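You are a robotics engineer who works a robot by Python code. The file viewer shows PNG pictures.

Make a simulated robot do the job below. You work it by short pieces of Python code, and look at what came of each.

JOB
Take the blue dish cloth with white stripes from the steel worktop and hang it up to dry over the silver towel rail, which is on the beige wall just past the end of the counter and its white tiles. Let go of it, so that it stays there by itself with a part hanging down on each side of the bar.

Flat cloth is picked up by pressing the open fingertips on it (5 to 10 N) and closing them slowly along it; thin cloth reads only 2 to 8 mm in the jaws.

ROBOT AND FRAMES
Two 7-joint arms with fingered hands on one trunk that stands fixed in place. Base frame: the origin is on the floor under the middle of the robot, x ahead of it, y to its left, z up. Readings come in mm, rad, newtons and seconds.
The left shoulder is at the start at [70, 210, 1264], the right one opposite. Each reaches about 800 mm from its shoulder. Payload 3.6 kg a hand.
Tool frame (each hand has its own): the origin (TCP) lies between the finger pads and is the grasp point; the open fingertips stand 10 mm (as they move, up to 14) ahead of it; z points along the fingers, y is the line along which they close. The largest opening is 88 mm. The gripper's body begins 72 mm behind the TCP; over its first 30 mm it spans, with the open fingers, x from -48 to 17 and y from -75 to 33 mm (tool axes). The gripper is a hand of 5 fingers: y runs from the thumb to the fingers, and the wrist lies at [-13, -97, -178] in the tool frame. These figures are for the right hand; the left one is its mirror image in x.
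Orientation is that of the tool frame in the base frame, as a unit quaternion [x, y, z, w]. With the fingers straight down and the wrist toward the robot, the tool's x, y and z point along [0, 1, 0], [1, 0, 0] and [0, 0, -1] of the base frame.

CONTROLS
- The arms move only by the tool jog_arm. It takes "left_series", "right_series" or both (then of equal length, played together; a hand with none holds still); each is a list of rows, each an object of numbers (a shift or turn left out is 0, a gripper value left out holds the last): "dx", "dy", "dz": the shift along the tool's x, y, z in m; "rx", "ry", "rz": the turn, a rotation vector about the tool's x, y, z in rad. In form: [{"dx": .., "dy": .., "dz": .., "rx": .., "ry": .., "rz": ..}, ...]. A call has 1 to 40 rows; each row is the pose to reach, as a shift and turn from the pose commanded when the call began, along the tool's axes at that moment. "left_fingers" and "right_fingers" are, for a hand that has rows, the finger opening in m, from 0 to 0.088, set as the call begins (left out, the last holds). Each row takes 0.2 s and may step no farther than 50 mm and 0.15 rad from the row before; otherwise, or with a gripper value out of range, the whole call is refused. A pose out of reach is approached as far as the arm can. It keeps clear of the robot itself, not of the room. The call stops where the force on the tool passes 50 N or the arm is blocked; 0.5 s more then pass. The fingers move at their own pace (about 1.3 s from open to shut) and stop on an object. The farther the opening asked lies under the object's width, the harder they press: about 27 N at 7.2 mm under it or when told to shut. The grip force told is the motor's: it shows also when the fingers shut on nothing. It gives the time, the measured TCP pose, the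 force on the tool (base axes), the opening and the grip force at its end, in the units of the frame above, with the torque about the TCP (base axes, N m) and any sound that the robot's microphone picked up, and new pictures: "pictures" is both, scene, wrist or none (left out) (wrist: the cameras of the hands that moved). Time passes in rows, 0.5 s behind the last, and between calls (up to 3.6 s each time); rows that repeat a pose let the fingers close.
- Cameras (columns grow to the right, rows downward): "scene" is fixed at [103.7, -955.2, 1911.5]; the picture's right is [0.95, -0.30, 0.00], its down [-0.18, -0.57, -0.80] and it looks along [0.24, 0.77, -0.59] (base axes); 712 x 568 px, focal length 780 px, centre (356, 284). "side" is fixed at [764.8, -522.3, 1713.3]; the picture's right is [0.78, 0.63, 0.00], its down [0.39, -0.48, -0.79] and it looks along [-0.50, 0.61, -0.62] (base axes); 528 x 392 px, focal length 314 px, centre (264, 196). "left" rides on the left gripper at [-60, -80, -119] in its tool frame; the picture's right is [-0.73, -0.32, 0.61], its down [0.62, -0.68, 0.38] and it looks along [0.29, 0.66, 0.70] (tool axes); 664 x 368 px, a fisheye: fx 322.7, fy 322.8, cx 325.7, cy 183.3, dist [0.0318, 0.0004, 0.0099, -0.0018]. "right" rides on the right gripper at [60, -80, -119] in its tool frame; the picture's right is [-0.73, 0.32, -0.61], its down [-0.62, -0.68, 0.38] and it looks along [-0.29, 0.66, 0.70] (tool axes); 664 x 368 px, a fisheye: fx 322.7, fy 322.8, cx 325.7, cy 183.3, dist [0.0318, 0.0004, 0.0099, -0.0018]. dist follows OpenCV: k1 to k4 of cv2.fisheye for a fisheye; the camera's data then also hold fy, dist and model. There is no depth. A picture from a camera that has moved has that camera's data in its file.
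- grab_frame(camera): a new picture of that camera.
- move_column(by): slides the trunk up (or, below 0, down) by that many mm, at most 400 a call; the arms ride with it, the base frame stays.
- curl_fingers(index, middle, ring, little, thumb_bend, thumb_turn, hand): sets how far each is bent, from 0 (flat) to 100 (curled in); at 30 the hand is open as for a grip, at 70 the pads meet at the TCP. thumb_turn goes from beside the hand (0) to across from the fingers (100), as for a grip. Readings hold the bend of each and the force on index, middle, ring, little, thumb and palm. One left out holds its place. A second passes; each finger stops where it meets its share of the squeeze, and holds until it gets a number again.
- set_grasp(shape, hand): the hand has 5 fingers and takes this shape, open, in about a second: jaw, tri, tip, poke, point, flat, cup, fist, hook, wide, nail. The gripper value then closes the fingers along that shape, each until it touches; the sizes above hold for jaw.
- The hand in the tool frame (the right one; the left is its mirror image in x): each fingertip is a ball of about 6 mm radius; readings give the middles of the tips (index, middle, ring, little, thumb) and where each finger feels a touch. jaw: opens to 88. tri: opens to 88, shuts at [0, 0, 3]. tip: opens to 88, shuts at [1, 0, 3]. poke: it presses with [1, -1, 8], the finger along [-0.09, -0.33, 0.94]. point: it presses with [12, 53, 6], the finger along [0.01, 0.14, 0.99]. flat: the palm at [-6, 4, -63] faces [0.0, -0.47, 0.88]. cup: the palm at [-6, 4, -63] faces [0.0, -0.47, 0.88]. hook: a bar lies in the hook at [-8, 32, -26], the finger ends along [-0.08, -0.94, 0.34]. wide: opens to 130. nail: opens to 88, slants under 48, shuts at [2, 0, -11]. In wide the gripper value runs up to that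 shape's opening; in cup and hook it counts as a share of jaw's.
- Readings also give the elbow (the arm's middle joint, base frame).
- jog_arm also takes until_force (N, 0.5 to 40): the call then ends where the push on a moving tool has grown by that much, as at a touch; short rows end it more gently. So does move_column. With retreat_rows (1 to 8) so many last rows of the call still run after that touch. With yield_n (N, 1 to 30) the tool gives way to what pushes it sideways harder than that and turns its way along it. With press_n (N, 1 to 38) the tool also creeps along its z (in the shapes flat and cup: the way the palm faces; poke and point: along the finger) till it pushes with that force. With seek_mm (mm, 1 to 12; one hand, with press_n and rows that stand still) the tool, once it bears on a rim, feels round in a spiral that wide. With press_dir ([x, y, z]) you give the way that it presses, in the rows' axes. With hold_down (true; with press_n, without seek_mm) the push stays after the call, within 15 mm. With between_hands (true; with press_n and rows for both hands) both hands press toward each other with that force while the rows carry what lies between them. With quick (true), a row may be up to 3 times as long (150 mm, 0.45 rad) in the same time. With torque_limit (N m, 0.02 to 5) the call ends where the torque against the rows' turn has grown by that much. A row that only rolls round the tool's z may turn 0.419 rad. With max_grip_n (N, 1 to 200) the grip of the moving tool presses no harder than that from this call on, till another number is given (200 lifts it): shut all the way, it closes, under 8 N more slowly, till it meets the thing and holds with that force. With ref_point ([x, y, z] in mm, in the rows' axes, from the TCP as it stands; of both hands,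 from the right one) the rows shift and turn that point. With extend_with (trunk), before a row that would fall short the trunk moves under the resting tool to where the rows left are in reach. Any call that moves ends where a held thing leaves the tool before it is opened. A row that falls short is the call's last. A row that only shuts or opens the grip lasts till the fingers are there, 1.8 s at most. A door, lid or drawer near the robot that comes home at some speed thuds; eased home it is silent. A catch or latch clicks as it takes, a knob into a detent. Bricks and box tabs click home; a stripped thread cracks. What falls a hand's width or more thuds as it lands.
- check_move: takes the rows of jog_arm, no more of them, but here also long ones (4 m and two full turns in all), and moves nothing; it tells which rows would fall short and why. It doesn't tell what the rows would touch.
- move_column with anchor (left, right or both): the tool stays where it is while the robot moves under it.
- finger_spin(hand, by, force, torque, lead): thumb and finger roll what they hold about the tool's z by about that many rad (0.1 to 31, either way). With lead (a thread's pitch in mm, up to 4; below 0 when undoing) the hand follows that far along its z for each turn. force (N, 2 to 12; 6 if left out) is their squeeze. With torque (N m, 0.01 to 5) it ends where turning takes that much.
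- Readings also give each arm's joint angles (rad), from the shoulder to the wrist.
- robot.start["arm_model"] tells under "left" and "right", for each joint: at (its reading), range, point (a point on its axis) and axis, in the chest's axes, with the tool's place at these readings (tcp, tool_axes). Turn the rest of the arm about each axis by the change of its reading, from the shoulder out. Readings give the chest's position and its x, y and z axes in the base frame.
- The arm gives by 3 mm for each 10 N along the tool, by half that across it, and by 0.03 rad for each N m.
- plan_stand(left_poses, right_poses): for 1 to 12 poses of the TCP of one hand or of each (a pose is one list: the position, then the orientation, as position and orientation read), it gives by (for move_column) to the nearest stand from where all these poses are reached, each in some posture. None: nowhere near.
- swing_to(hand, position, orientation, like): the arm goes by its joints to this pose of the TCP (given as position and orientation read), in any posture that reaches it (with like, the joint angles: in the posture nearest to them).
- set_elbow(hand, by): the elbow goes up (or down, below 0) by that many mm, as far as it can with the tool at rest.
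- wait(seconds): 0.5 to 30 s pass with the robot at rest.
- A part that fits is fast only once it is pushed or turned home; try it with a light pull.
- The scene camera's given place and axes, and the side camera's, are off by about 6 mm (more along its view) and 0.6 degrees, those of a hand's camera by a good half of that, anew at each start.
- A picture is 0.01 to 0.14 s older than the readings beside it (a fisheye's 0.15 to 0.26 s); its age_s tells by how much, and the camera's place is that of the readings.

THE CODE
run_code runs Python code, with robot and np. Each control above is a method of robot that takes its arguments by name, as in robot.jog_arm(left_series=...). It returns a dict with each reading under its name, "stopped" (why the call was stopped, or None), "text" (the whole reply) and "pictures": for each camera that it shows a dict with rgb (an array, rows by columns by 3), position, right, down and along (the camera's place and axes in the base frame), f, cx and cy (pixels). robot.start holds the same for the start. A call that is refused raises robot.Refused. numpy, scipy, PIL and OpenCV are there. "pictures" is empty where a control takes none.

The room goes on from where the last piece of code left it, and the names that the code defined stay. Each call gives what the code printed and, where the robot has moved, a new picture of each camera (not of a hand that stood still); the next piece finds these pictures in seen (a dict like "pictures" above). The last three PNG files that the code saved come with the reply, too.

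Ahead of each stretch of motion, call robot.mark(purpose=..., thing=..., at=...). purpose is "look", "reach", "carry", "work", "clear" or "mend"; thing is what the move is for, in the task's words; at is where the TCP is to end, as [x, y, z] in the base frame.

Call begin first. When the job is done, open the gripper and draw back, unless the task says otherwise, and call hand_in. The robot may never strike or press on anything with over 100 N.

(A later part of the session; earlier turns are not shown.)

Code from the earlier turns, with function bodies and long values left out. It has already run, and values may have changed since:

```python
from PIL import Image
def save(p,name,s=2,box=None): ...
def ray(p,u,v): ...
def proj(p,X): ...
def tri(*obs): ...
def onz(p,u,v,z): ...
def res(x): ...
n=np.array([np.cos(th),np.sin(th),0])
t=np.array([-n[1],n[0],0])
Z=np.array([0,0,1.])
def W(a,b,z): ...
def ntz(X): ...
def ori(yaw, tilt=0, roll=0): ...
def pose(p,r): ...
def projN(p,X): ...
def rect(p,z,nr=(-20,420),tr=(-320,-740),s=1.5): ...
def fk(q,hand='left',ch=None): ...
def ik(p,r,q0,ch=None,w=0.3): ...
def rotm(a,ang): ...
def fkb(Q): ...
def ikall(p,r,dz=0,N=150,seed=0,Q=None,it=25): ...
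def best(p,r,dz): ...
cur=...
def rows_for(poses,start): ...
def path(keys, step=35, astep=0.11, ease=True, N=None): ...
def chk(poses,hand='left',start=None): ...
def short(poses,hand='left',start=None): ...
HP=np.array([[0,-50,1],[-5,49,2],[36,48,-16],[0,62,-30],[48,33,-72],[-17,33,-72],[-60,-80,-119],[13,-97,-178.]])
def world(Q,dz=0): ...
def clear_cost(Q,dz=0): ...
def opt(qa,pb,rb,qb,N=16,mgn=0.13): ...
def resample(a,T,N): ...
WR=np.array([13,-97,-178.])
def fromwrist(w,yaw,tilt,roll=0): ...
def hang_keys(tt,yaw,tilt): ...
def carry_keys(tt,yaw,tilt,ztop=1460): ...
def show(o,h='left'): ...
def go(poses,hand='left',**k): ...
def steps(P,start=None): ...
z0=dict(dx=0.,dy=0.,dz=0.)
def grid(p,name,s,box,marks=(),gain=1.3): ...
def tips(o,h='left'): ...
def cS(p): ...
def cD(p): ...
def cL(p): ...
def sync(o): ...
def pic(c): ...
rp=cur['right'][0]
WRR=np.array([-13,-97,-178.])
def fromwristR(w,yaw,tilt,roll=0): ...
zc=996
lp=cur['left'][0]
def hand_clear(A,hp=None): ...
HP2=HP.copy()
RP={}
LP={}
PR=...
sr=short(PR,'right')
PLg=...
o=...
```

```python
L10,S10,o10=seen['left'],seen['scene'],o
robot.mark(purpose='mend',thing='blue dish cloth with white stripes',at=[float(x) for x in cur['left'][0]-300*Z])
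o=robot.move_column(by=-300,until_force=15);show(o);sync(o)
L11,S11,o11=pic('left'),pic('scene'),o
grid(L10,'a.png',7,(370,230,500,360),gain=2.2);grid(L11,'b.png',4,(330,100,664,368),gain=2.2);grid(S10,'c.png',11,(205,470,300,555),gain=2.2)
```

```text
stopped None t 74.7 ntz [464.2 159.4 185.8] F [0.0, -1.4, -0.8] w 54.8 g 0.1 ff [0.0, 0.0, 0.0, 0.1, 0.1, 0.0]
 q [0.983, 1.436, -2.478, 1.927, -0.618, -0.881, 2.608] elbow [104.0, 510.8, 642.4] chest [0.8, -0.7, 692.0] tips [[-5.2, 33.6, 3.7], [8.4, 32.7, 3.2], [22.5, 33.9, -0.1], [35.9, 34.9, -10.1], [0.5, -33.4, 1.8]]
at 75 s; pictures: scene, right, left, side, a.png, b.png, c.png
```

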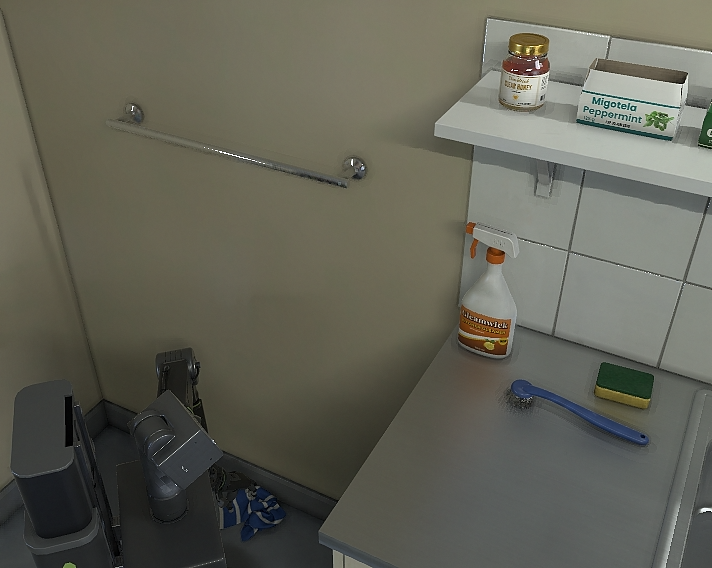

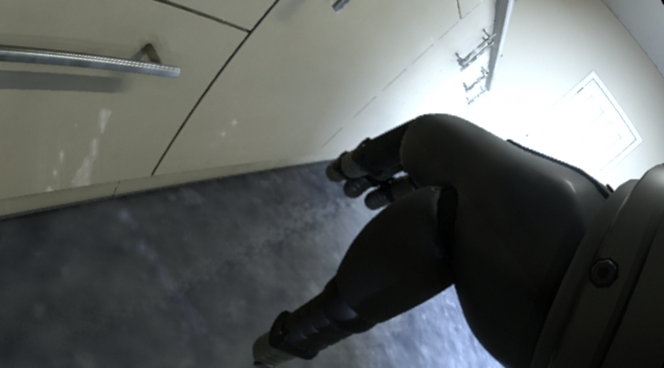

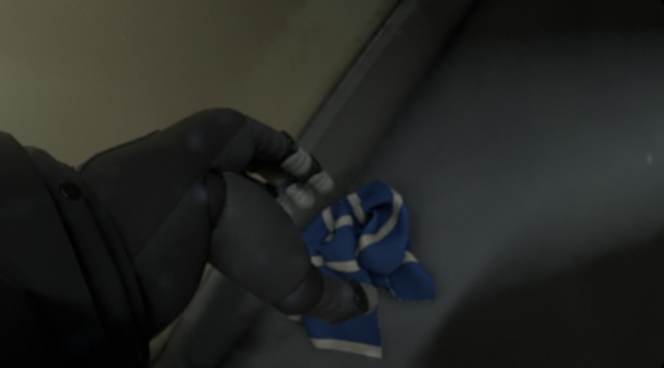

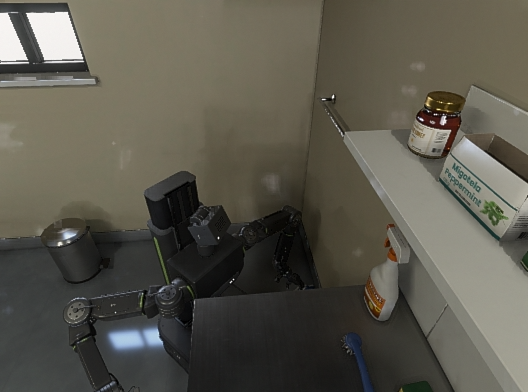

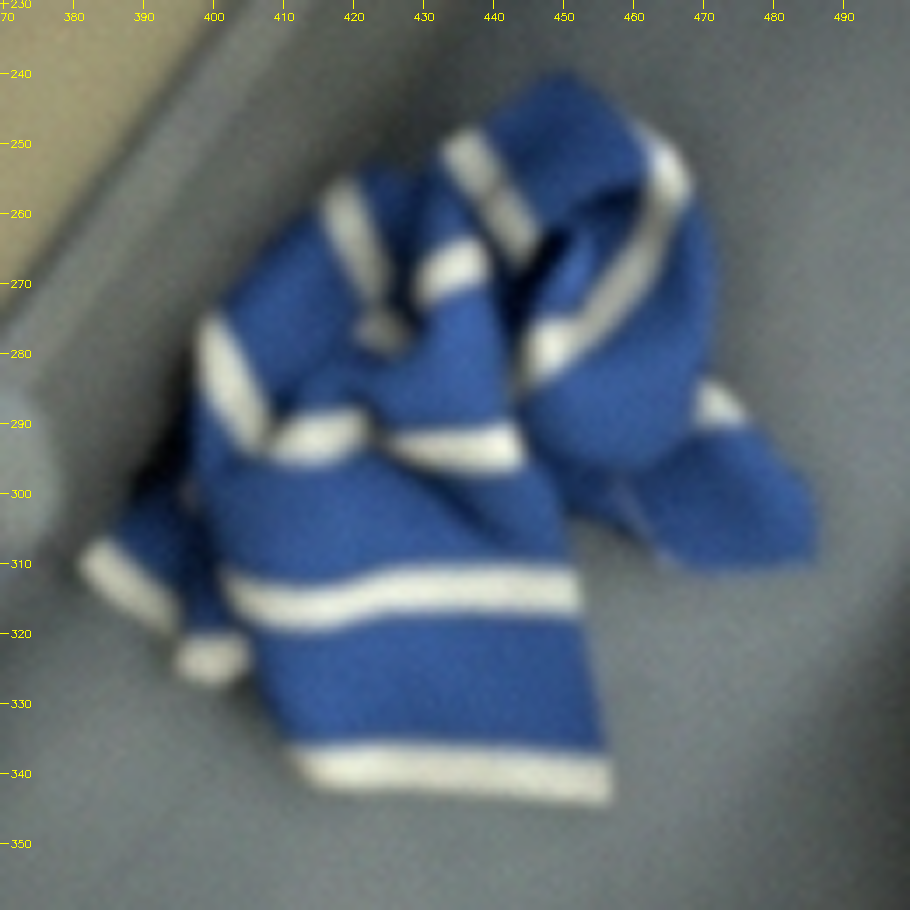

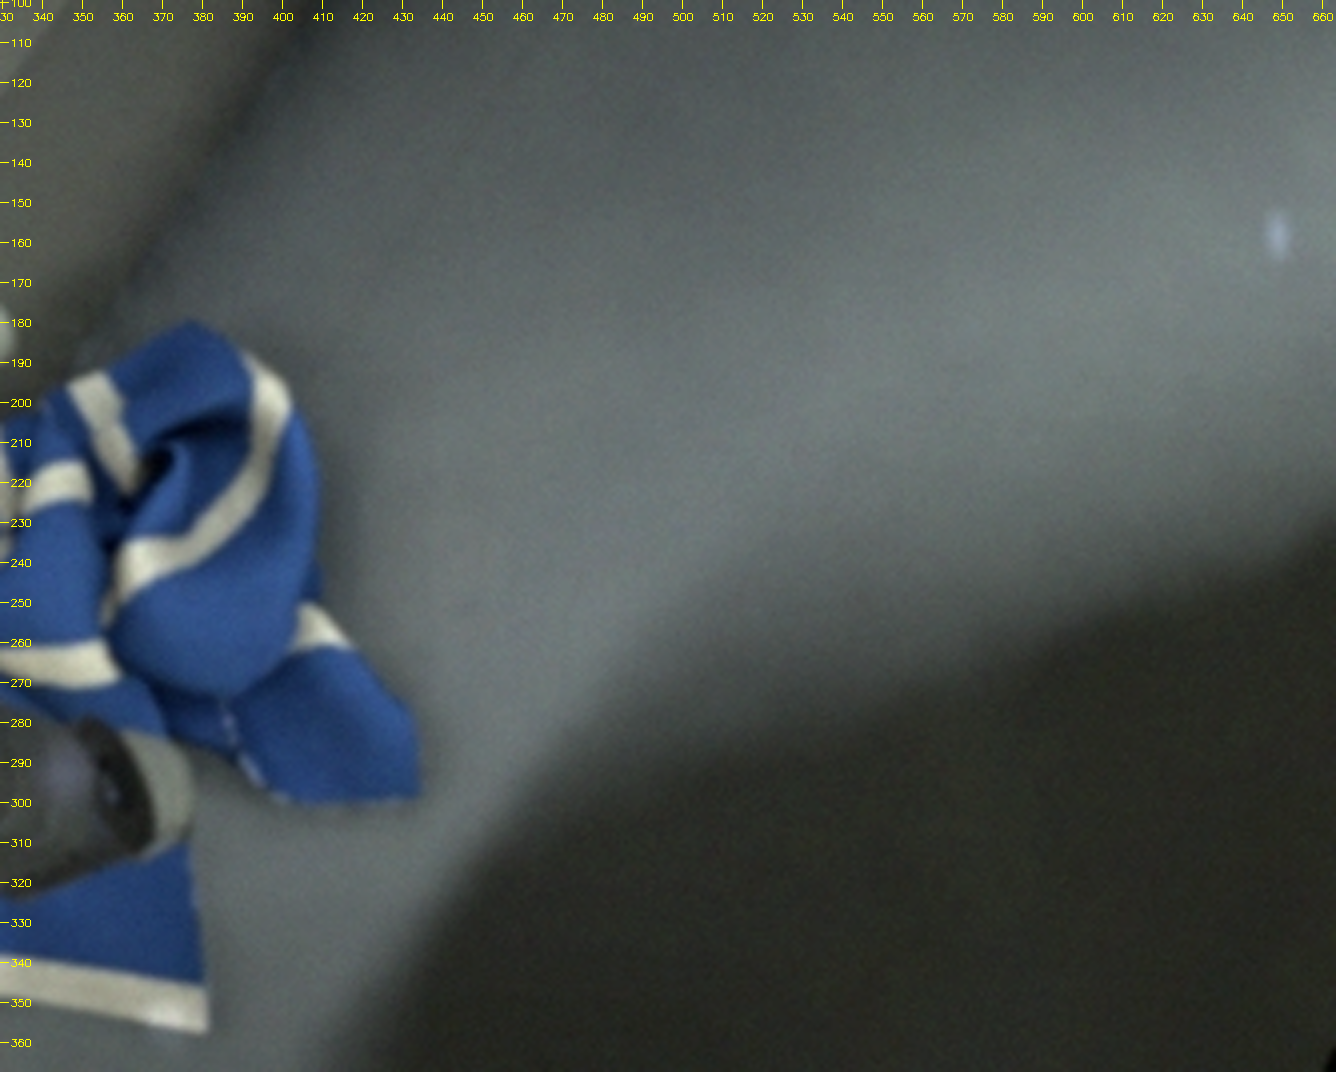

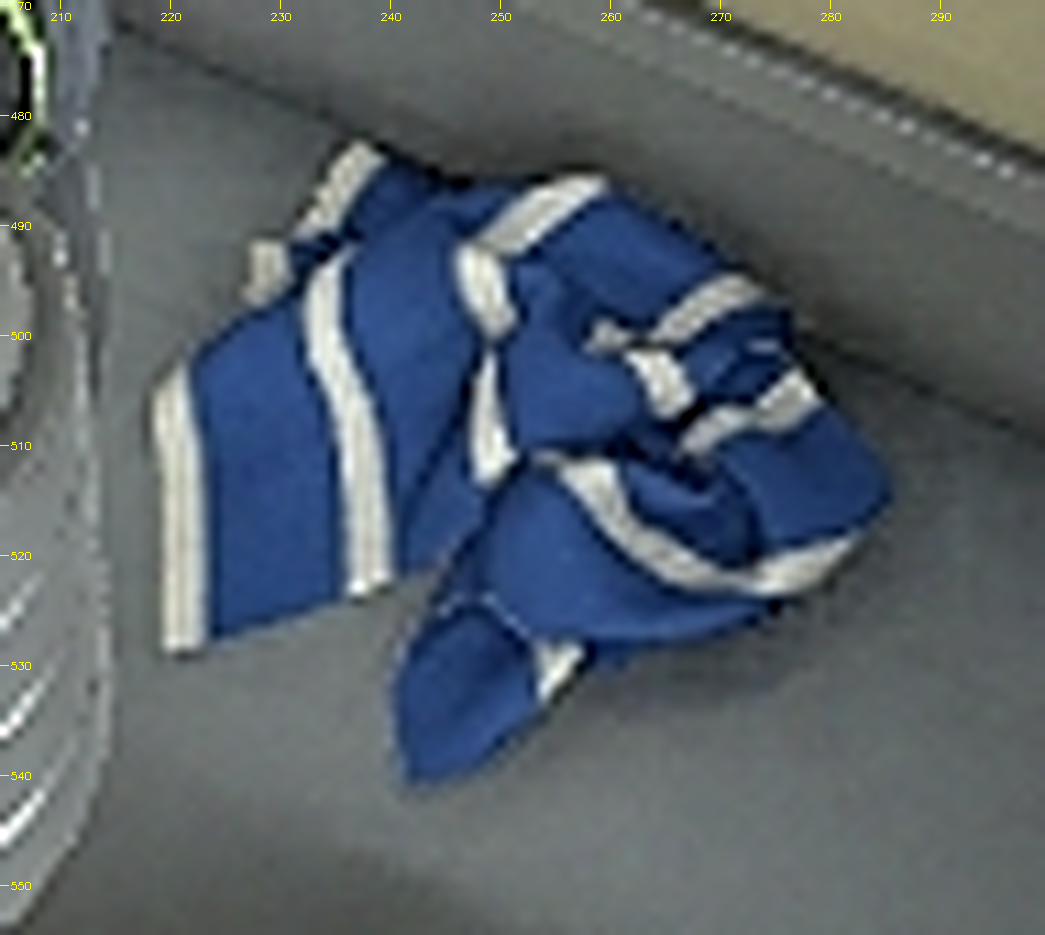

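```python
F={}
for nm,s_,a,b in [('white corner',(219.5,528.7),(457,344.5),(381.5,357.5)),('white edge other end',(218.5,506),(414,341),(313,346)),('stripe5 end',(238,523),(452.5,314),None),('stripe5 other',(234.5,493),(401.5,313),None),('stripe4 end',(249,513),(444,294),(358,266)),('blue corner',(242,541),(486.5,310),(434.5,299)),('white corner2',(237.5,482.5),(381,310),None),('top',(274,522),(465,254),(397,197))]:
    for Lc in (lambda p:p,cL):
        ob=[(cS(S10),*s_),(Lc(L10),*a)]+([(Lc(L11),*b)] if b else [])
        X,e=tri(*ob);print(nm,ntz(X).round(),e,end='   ')
    F[nm]=X;print()
def rect2(p,z,gain=2.2):
    q=dict(p);q['rgb']=np.clip(p['rgb'].astype('f4')*gain,0,255).astype('u1');return rect(q,z,(400,680),(380,60),1.5)
Image.fromarray(np.hstack([rect2(cS(S10),3),rect2(L10,3),rect2(L11,3)])).save('a.png')
```

```text
white corner [471. 258.   4.] [7.6, 3.7, 4.1]   white corner [464. 256.  12.] [4.2, 0.4, 4.3]   
white edge other end [539. 309.   4.] [8.7, 5.0, 3.9]   white edge other end [532. 307.  10.] [4.8, 1.3, 3.5]   
stripe5 end [510. 221.  10.] [6.4, 6.4]   stripe5 end [504. 221.  15.] [2.5, 2.5]   
stripe5 other [580. 277.  38.] [7.6, 7.6]   stripe5 other [574. 276.  43.] [3.6, 3.6]   
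stripe4 end [536. 196.  42.] [7.7, 5.6, 3.7]   stripe4 end [532. 197.  43.] [3.7, 2.4, 3.5]   
blue corner [465. 176.   9.] [7.0, 4.8, 2.6]   blue corner [460. 177.  12.] [3.0, 1.3, 2.2]   
white corner2 [628. 304.  18.] [5.1, 5.1]   white corner2 [621. 303.  24.] [0.7, 0.7]   
top [547. 117.  39.] [8.8, 7.6, 2.3]   top [544. 119.  37.] [4.7, 3.9, 2.2]
at 75 s; pictures: a.png
```

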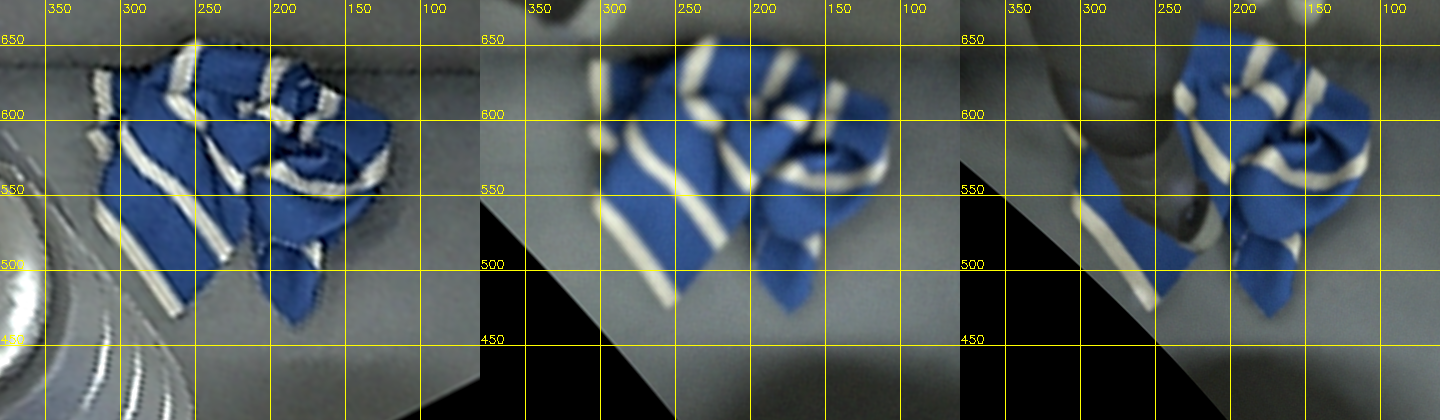

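```python
yawp=42
P=path([(cur['left'][0],25,0,0),(W(509,251,160),yawp,0,0)],N=7)
down=[(W(509,251,115),ori(yawp))]
s=short(P+down);print(steps(P),s)
if 'every row' in s:
    robot.mark(purpose='mend',thing='blue dish cloth with white stripes',at=[float(x) for x in W(509,251,15)])
    o=go(P,left_fingers=0.042)
    o=robot.move_column(by=-105);show(o);sync(o)
    L12,S12,o12=pic('left'),pic('scene'),o
    grid(L12,'a.png',4,(230,100,560,368),tips(o),gain=2.4)
    Image.fromarray(np.hstack([rect2(L12,3),rect2(L12,10)])).save('b.png')
```

```text
(np.float64(20.2), 0.057) every row is in reach
stopped None t 76.6 ntz [508.6 252.  163.2] F [-0.5, 0.1, -1.6] w 42.4 g 0.0 ff [0.0, 0.0, 0.1, 0.0, 0.0, 0.0]
 q [0.539, 1.452, -2.086, 1.66, -0.618, -0.775, 2.929] elbow [90.3, 510.4, 633.3] chest [-1.2, -0.1, 692.2] tips [[-5.1, 27.6, 4.9], [9.1, 26.9, 2.6], [23.1, 28.3, 0.0], [34.9, 29.4, -10.4], [0.0, -27.1, 1.7]]
stopped None t 78.5 ntz [507.6 252.1  58.7] F [-0.5, -0.2, 0.0] w 42.4 g 0.1 ff [0.1, 0.1, 0.1, 0.0, 0.1, 0.0]
 q [0.552, 1.457, -2.098, 1.667, -0.614, -0.777, 2.922] elbow [89.6, 511.6, 526.5] chest [-0.2, -0.9, 585.7] tips [[-5.1, 27.6, 4.9], [9.1, 26.9, 2.6], [23.1, 28.3, 0.0], [34.9, 29.4, -10.4], [0.0, -27.1, 1.7]]
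at 78 s; pictures: scene, right, left, side, a.png, b.png
```

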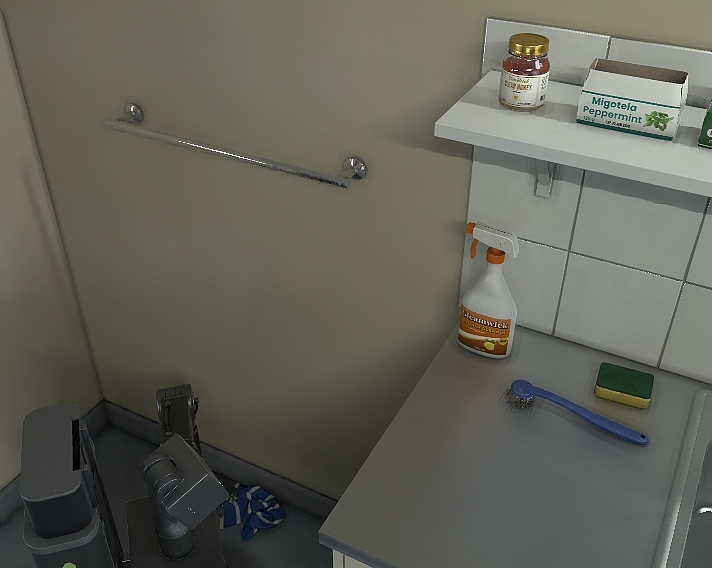

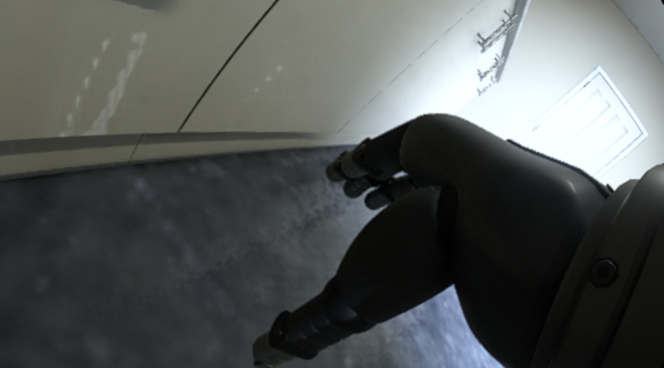

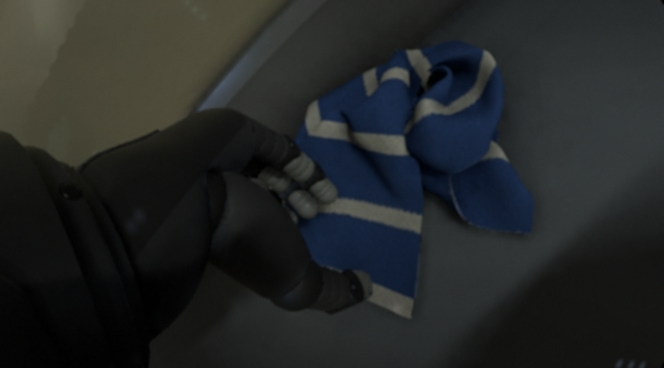

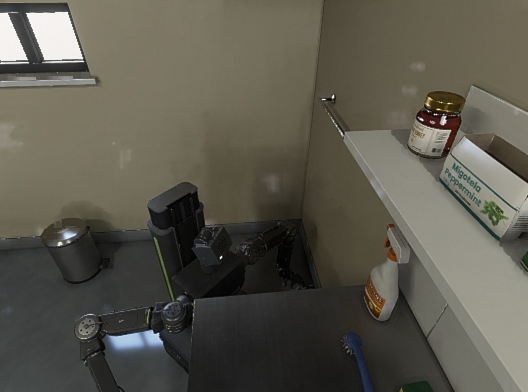

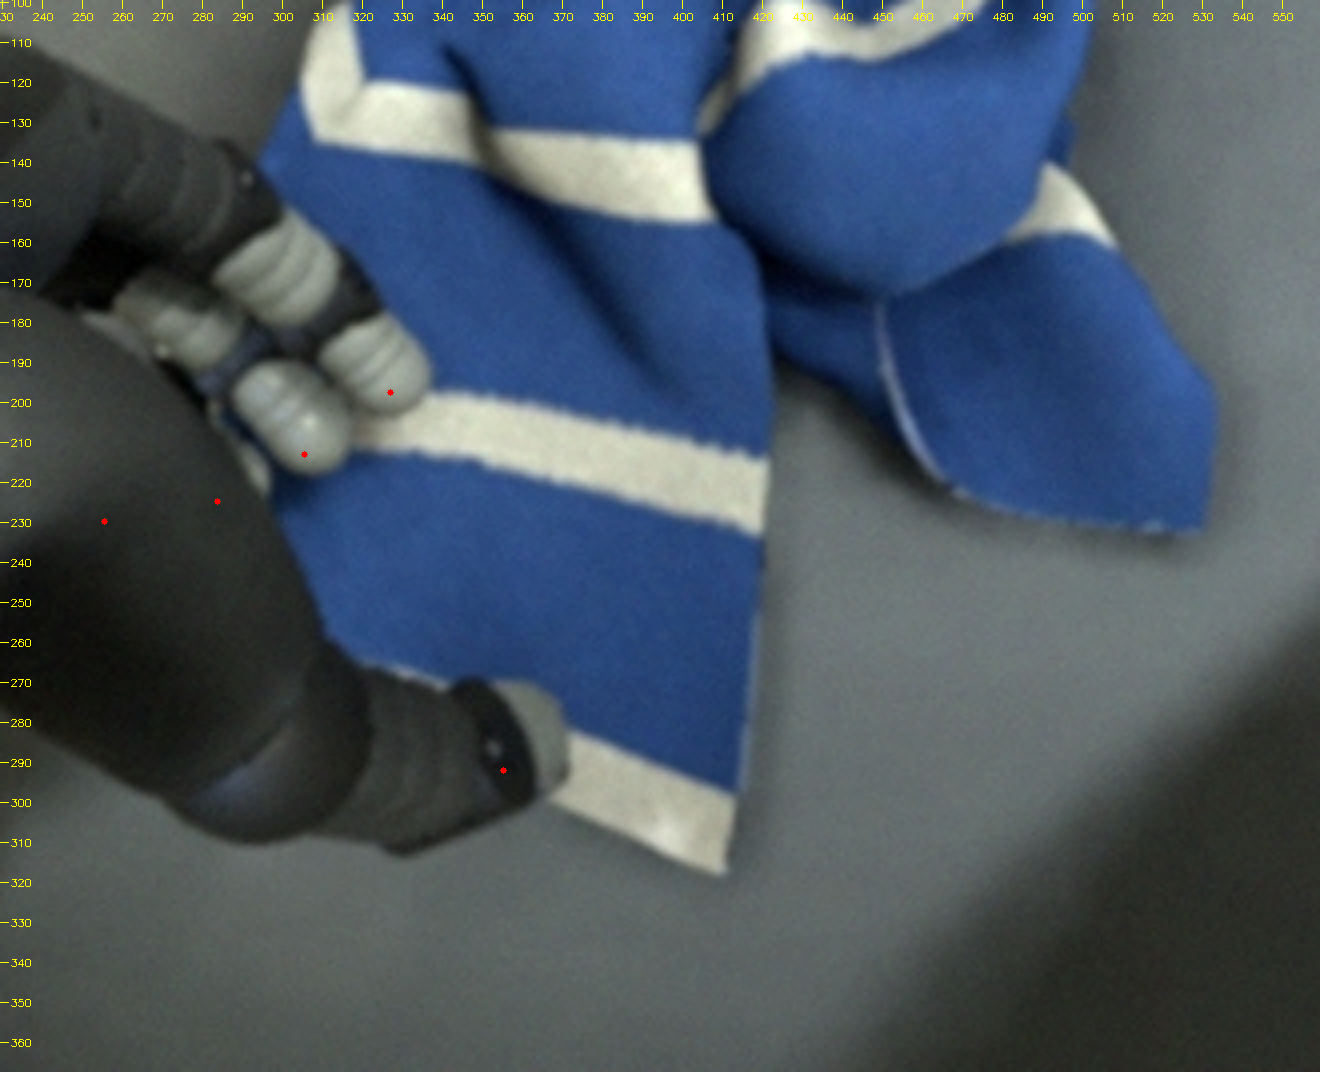

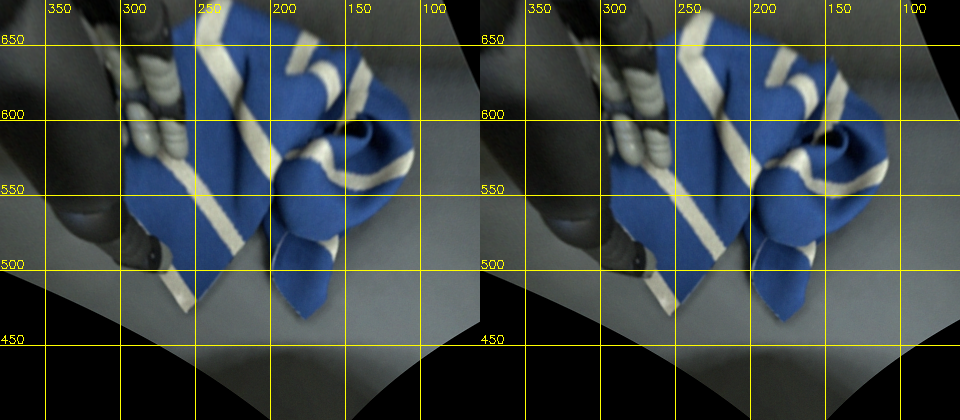

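```python
r=ori(yawp)
P=[(W(511,251,45),r),(W(512,251,32),r)]+[(W(512,251,z),r) for z in np.arange(26,3,-3)]
o=go(P,until_force=4)
L13=pic('left')
if o['stopped'] and o['left_position'][2]<30:
    o=robot.jog_arm(left_series=[z0]*5,press_n=7);show(o)
    L13=pic('left')
    if o['left_contact_force'][2]>4:
        o=robot.jog_arm(left_series=[z0]*10,press_n=7,left_fingers=0.0,max_grip_n=7);show(o)
sync(o)
grid(L13,'a.png',3,(230,60,560,368),gain=2.4);grid(pic('left'),'b.png',3,(230,60,560,368),gain=2.4)
```

```text
stopped stopped in row 10 (left hand): the force on the tool changed by as much as was asked; the commanded pose now lies on the row's line, as far along as the tool got t 81.7 ntz [512.7 250.7  10.6] F [0.4, -0.4, 1.7] w 42.5 g 0.0 ff [0.0, 0.1, 0.0, 0.0, 0.0, 0.0]
 q [0.421, 1.297, -2.007, 1.464, -0.609, -0.757, 3.002] elbow [101.1, 498.9, 477.3] chest [0.5, 0.3, 585.3] tips [[-5.5, 27.2, 2.3], [9.1, 26.9, 2.6], [23.0, 27.1, 0.6], [34.9, 29.4, -10.4], [-0.1, -27.7, 2.6]]
stopped None t 83.0 ntz [512.8 250.4  10.4] F [-0.3, 0.0, 6.5] w 41.8 g 0.0 ff [0.0, 0.0, 0.0, 0.0, 0.0, 0.1]
 q [0.417, 1.293, -2.005, 1.461, -0.609, -0.764, 3.0] elbow [103.9, 498.8, 481.3] chest [0.4, -0.1, 585.5] tips [[-5.5, 27.2, 2.3], [9.1, 26.9, 2.6], [23.0, 27.1, 0.6], [34.9, 29.4, -10.4], [-0.1, -27.7, 2.6]]
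stopped None t 85.3 ntz [513.3 251.4   9.8] F [0.2, 1.2, 4.0] w 7.3 g 6.9 ff [0.0, 0.1, 0.1, 0.1, 0.0, 0.0]
 q [0.415, 1.292, -2.004, 1.457, -0.609, -0.761, 3.002] elbow [103.9, 498.8, 481.3] chest [0.4, 0.1, 585.4] tips [[-5.2, 12.7, 1.6], [9.1, 2.5, 2.6], [23.4, 3.8, -0.3], [35.4, 5.1, -10.5], [-1.2, -5.3, 0.5]]
at 85 s; pictures: scene, left, side, a.png, b.png
```

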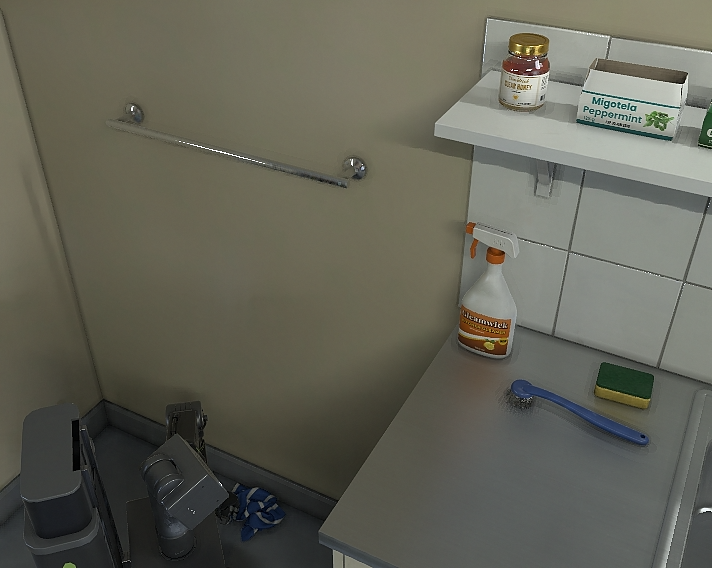

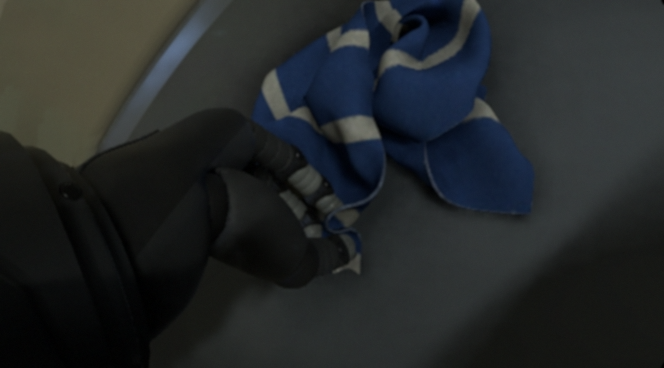

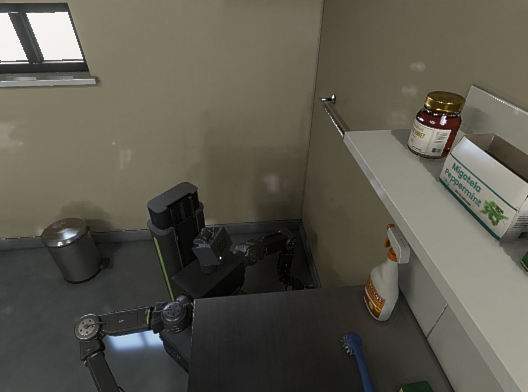

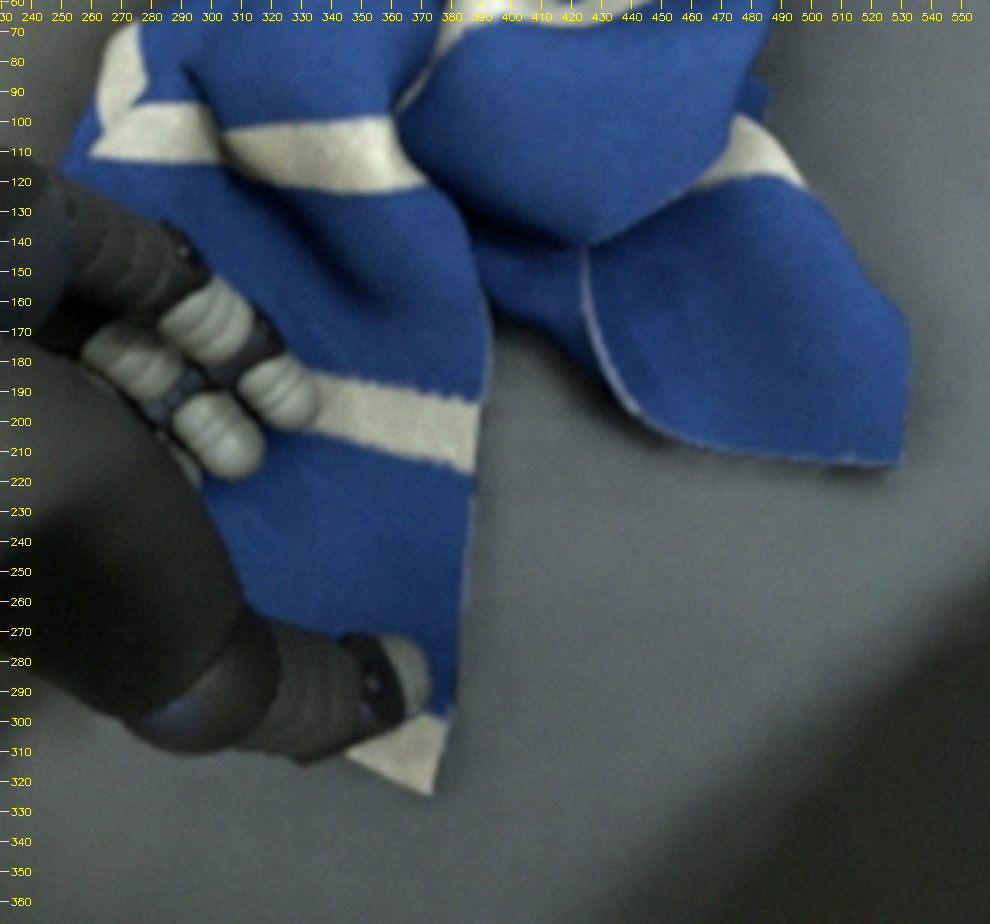

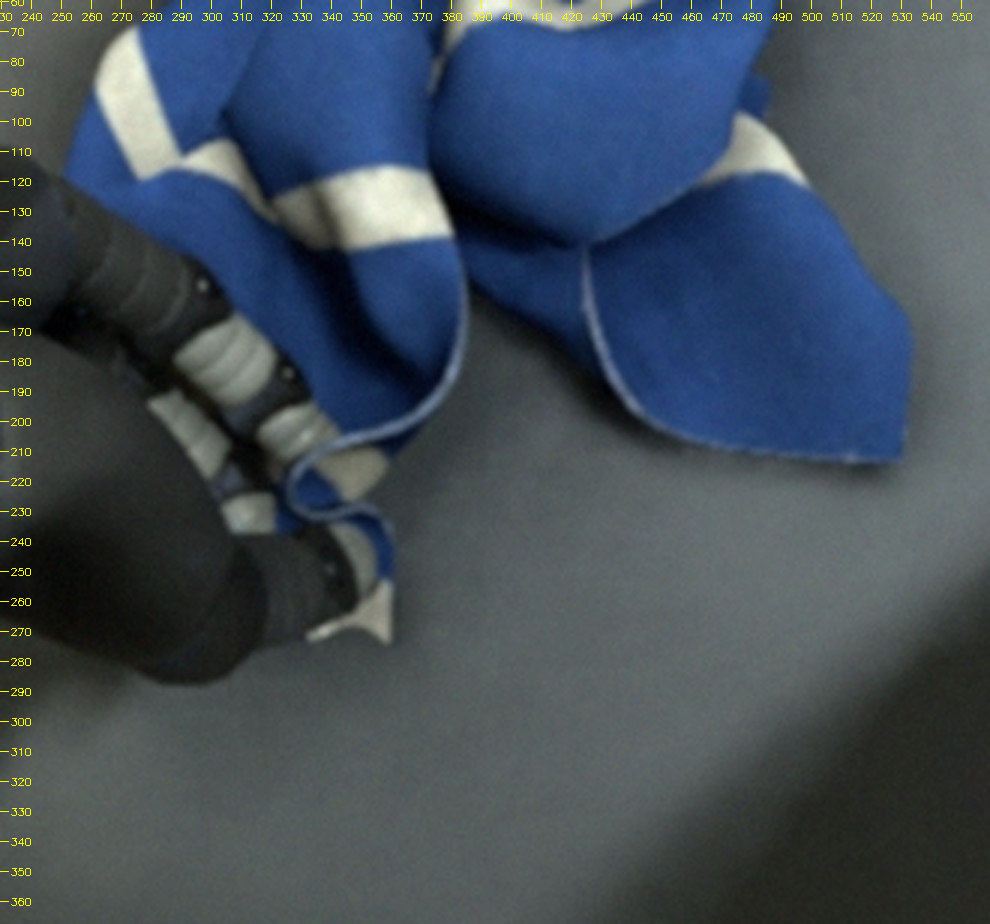

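```python
zc=o['chest position'][2];lp=cur['left'][0];print('wrist',lp+cur['left'][1].apply(WR))
PLg=None
for k,ks in enumerate([
  [([205,400,zc-180],5,8),([250,400,zc+20],-18,20),([135,425,zc+175],5,28),([40,420,zc+255],30,38)],
  [([215,390,zc-180],0,10),([262,392,zc+20],-20,20),([150,415,zc+180],0,28),([40,420,zc+255],30,38)],
  [([225,385,zc-180],-3,12),([280,365,zc+40],-28,28),([170,400,zc+200],-5,32),([40,420,zc+255],30,38)],
  ]):
    PL=path([(lp,yawp,0,0),(W(508,245,80),36,0,0)]+[fromwrist(*x) for x in ks],N=37);PL=[cur['left']]*3+PL;s=short(PL)
    print(k,steps(PL),hand_clear(PL,HP2),ntz(PL[-1][0]).round(),s[:220])
    if 'every row' in s: PLg=PL;break
if PLg:
    robot.mark(purpose='mend',thing='blue dish cloth with white stripes',at=[float(x) for x in PLg[-1][0]])
    o=go(PLg,left_fingers=0.0,max_grip_n=200)
```

```text
wrist [ 99.823 485.819 187.668]
0 (np.float64(31.3), 0.083) (563, 348) [504. 203. 760.] left hand would fall short: row 32, 33, 34, 35, 36, 37, 38, 39, 40 (row 32: joint 2, 7 at its end (1 is at the shoulder); short by 19.0 mm and 0.052 rad; another posture of the arm reaches the last pose; with extend_with
1 (np.float64(32.9), 0.094) (561, 348) [504. 203. 760.] left hand would fall short: row 32, 33, 34, 35, 36, 37, 38, 39, 40 (row 32: joint 2, 7 at its end (1 is at the shoulder); short by 9.0 mm and 0.035 rad; another posture of the arm reaches the last pose; with extend_with 
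2 (np.float64(35.9), 0.103) (559, 348) [504. 203. 760.] left hand would fall short: row 33, 34, 35, 36, 37, 38, 39, 40 (row 33: joint 2, 7 at its end (1 is at the shoulder); short by 8.0 mm and 0.035 rad; another posture of the arm reaches the last pose; with extend_with the
at 85 s; pictures: scene, side
```

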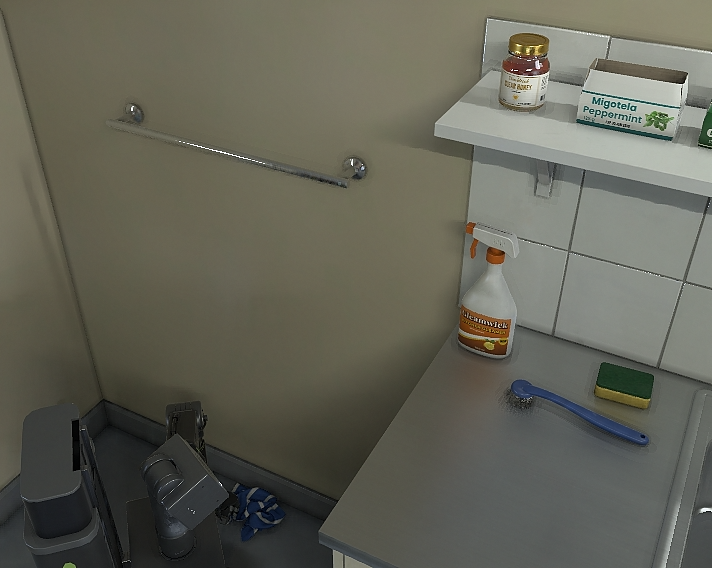

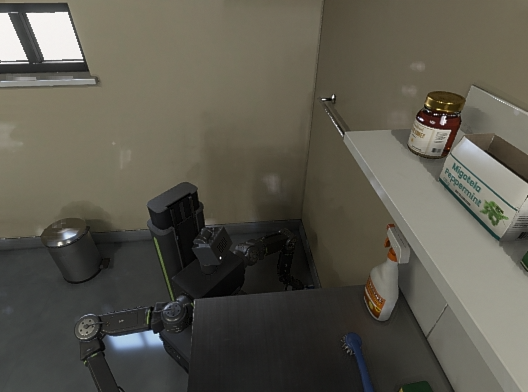

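```python
res_=[]
for k,ks in enumerate([
  [([240,360,zc-200],-10,15),([320,300,zc-20],-35,30),([295,325,zc+156],-30,40),([200,385,zc+256],-4,42),([40,420,zc+255],30,40)],
  [([230,370,zc-200],-10,25),([290,340,zc-20],-30,40),([260,350,zc+156],-22,45),([160,390,zc+256],0,45),([40,420,zc+255],30,42)],
  [([200,390,zc-200],5,25),([260,380,zc-20],-20,45),([220,385,zc+150],-12,50),([130,400,zc+240],8,48),([40,420,zc+255],30,42)],
  [([240,360,zc-200],-10,10),([310,320,zc-20],-30,20),([290,340,zc+170],-22,22),([190,385,zc+290],0,25),([40,420,zc+270],30,38)],
  [([280,300,zc-220],-20,10),([355,200,zc-20],-38,25),([300,320,zc+156],-30,40),([200,385,zc+256],-4,42),([40,420,zc+255],30,40)],
  ]):
    PL=path([(lp,yawp,0,0),(W(508,245,80),36,0,0)]+[fromwrist(*x) for x in ks],N=37);PL=[cur['left']]*3+PL
    oo=robot.check_move(left_series=rows_for(PL,cur['left']));s=oo['text'].split('\n')[0]
    print(k,steps(PL),hand_clear(PL,HP2),ntz(PL[-1][0]).round(),s[:220]);res_.append(PL)
print(oo.keys())
```

```text
0 (np.float64(44.1), 0.11) (570, 326) [506. 202. 766.] every row is in reach
1 (np.float64(41.6), 0.108) (558, 320) [509. 202. 773.] left hand would fall short: row 36, 37, 38, 39, 40 (row 36: joint 1, 6 at its end (1 is at the shoulder); short by 30.0 mm and 0.087 rad; another posture of the arm reaches the last pose; with extend_with the robot looks
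2 (np.float64(36.9), 0.089) (576, 328) [509. 202. 773.] left hand would fall short: row 37, 38, 39, 40 (row 37: joint 1, 6 at its end (1 is at the shoulder); short by 29.0 mm and 0.087 rad; another posture of the arm reaches the last pose; with extend_with the robot looks for
3 (np.float64(41.1), 0.107) (558, 329) [504. 203. 775.] every row is in reach
4 (np.float64(50.4), 0.124) (569, 326) [506. 202. 766.] every row is in reach
dict_keys(['stopped', 'text', 'every row is in reach', 'left fingertips at the last pose, as now bent (base frame)', 'pictures'])
at 85 s; pictures: scene, side
```

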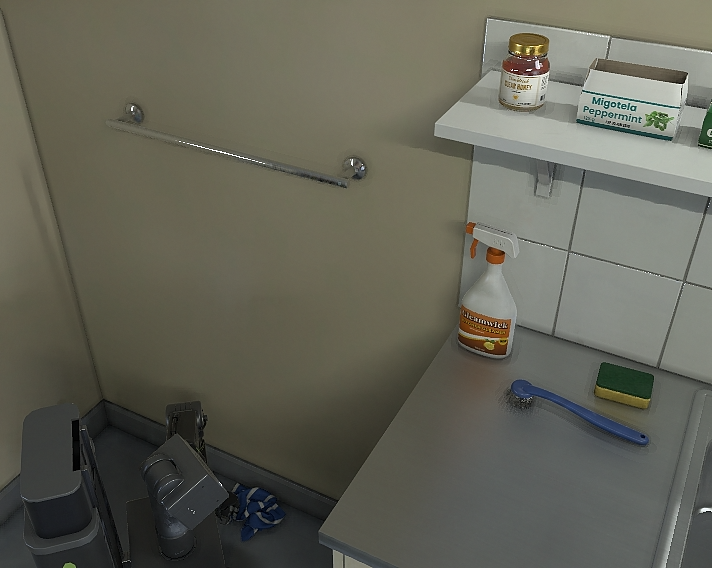

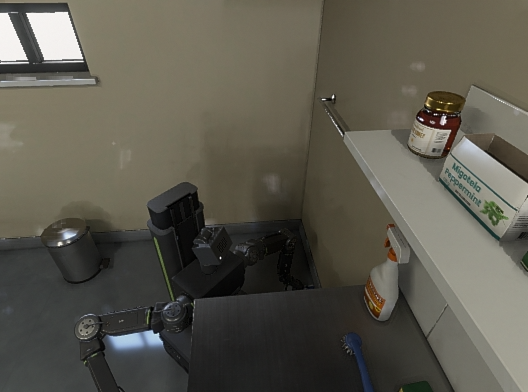

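```python
PLg=res_[3]
robot.mark(purpose='mend',thing='blue dish cloth with white stripes',at=[float(x) for x in PLg[-1][0]])
o=go(PLg,left_fingers=0.0,max_grip_n=200)
```

```text
stopped None t 94.7 ntz [506.2 206.9 773.2] F [-0.4, 0.3, -0.9] w 0.0 g 26.8 ff [0.1, 0.1, 0.1, 0.0, 0.0, 0.0]
 q [1.508, 2.398, -0.445, 2.115, 1.731, -1.222, 0.45] elbow [-143.7, 426.4, 626.7] chest [-0.4, -0.3, 587.3] tips [[-0.4, 13.8, 2.4], [7.2, -10.5, -2.7], [22.4, -0.2, 0.4], [36.5, 2.2, -10.6], [-5.9, 7.1, -3.0]]
at 95 s; pictures: scene, left, side
```

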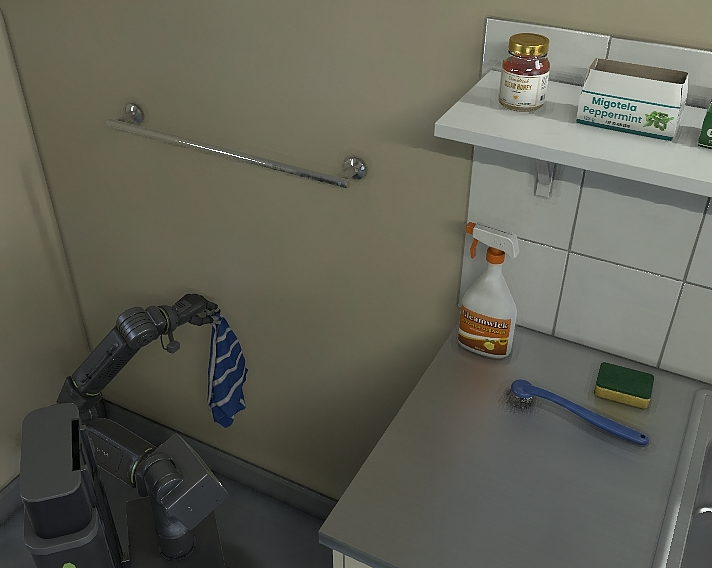

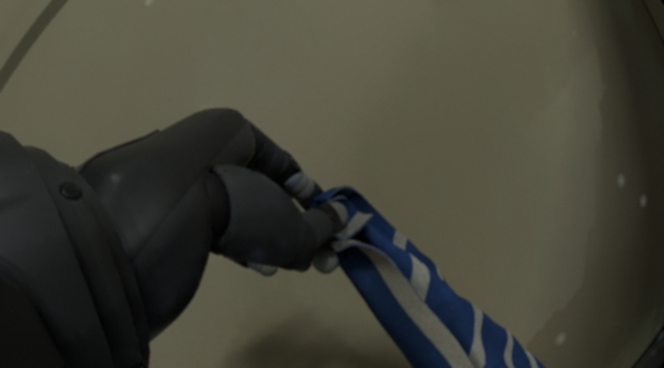

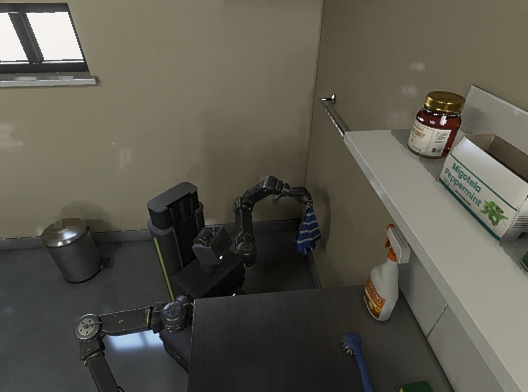

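```python
S14,D14,L14,o14=seen['scene'],seen['side'],seen['left'],o
a=grid(cS(S14),None,7,(180,290,270,440),tips(o),1.8);b=grid(cD(D14),None,11,(280,172,335,268),tips(o),1.8)
Image.fromarray(np.hstack([a[:1050],b[:1050]])).save('a.png');grid(L14,'b.png',4,(270,140,560,368),tips(o),gain=2.2)
```

```text
at 95 s; pictures: a.png, b.png
```

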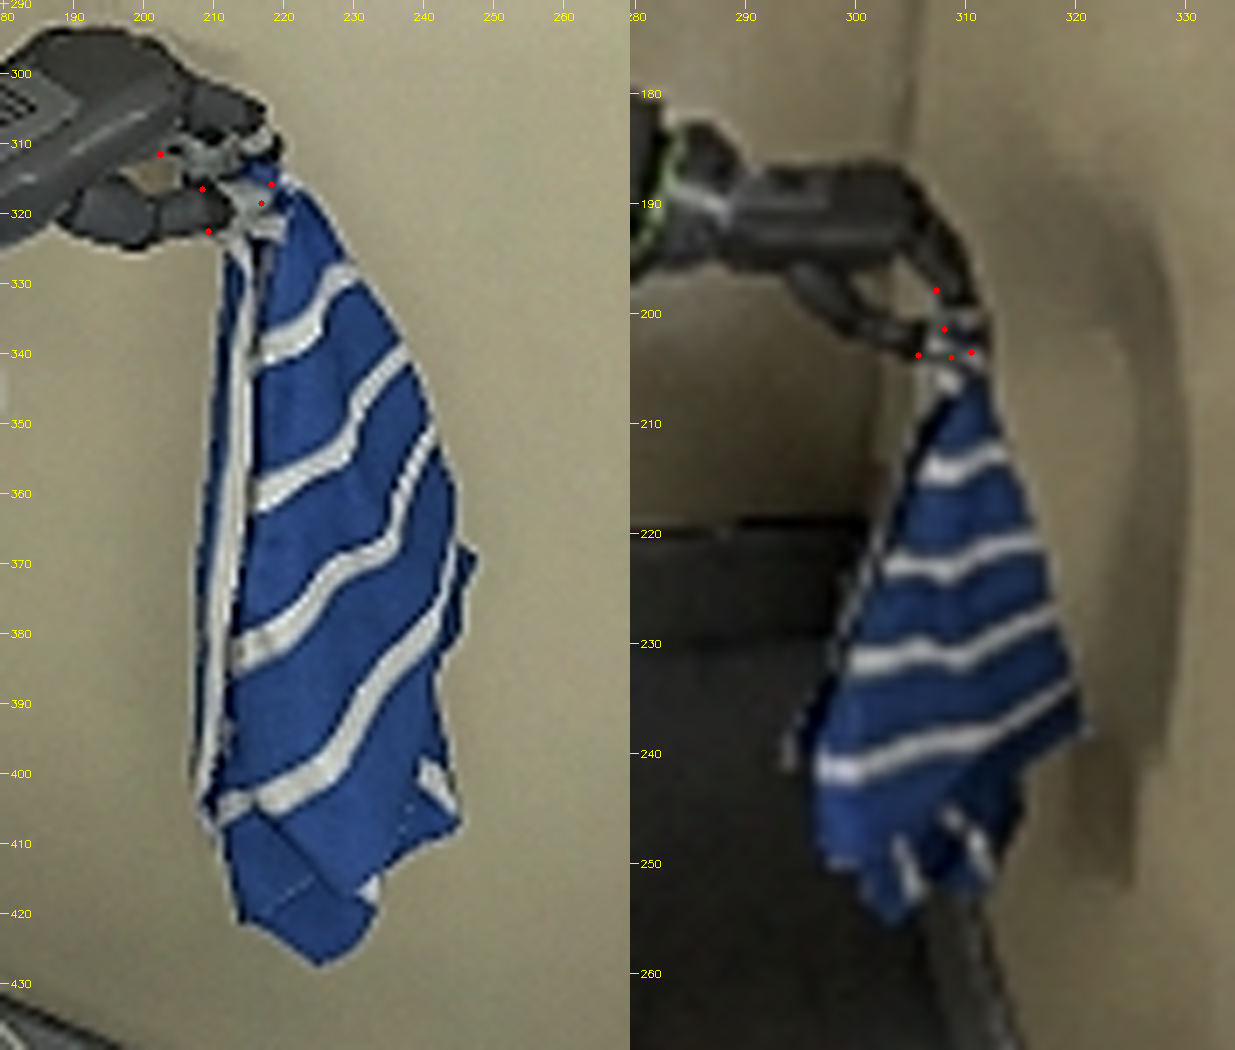

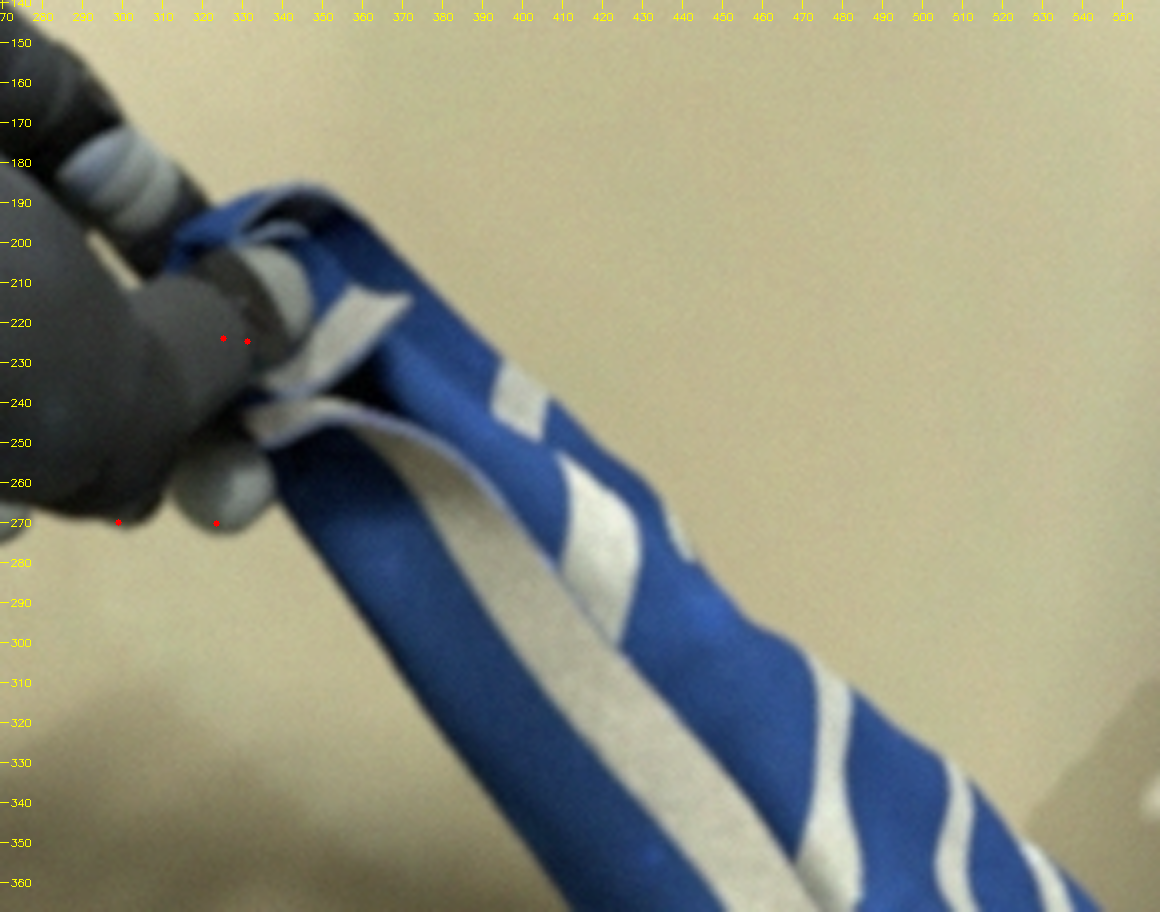

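```python
tc=ntz(o14['left_position'])
for nm,a,b in [('white side corner',(209,406),(294,241)),('stripe1 end',(212,405),(297,241.5)),('stripe2 end',(213,383),(299.5,231.5)),('stripe3 end',(216,361),(303,223)),('stripe4 end',(216,340),(306.5,214)),('blue side corner',(214,421),(298,250)),('bottom',(225,427),(303.5,255)),('right fold',(247,370),(321,238)),('right bottom',(245,407),(312,252)),('st1 right',(245,368),(320,234)),('st2 right',(241,351),(318,227.5)),('st3 right',(238,340),(316,220.5)),('stripe piece',(233,416),(305.5,252.5))]:
    X,e=tri((cS(S14),*a),(cD(D14),*b));print(nm,(ntz(X)-tc).round(),e)
```

```text
white side corner [ -47.   14. -249.] [4.8, 4.8]
stripe1 end [ -29.   20. -263.] [3.7, 3.7]
stripe2 end [ -24.   11. -185.] [1.3, 1.3]
stripe3 end [ -13.    1. -118.] [1.5, 1.5]
stripe4 end [  0.   3. -62.] [1.2, 1.2]
blue side corner [ -15.   33. -342.] [5.8, 5.8]
bottom [  18.   29. -388.] [2.0, 2.0]
right fold [  87.  -10. -223.] [1.2, 1.2]
right bottom [  46.  -22. -313.] [0.1, 0.1]
st1 right [  78.  -10. -202.] [4.7, 4.7]
st2 right [  59.  -21. -134.] [2.4, 2.4]
st3 right [ 41. -30. -79.] [0.8, 0.8]
stripe piece [  17.   -3. -331.] [2.1, 2.1]
at 95 s; pictures: none, as the robot has not moved
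```

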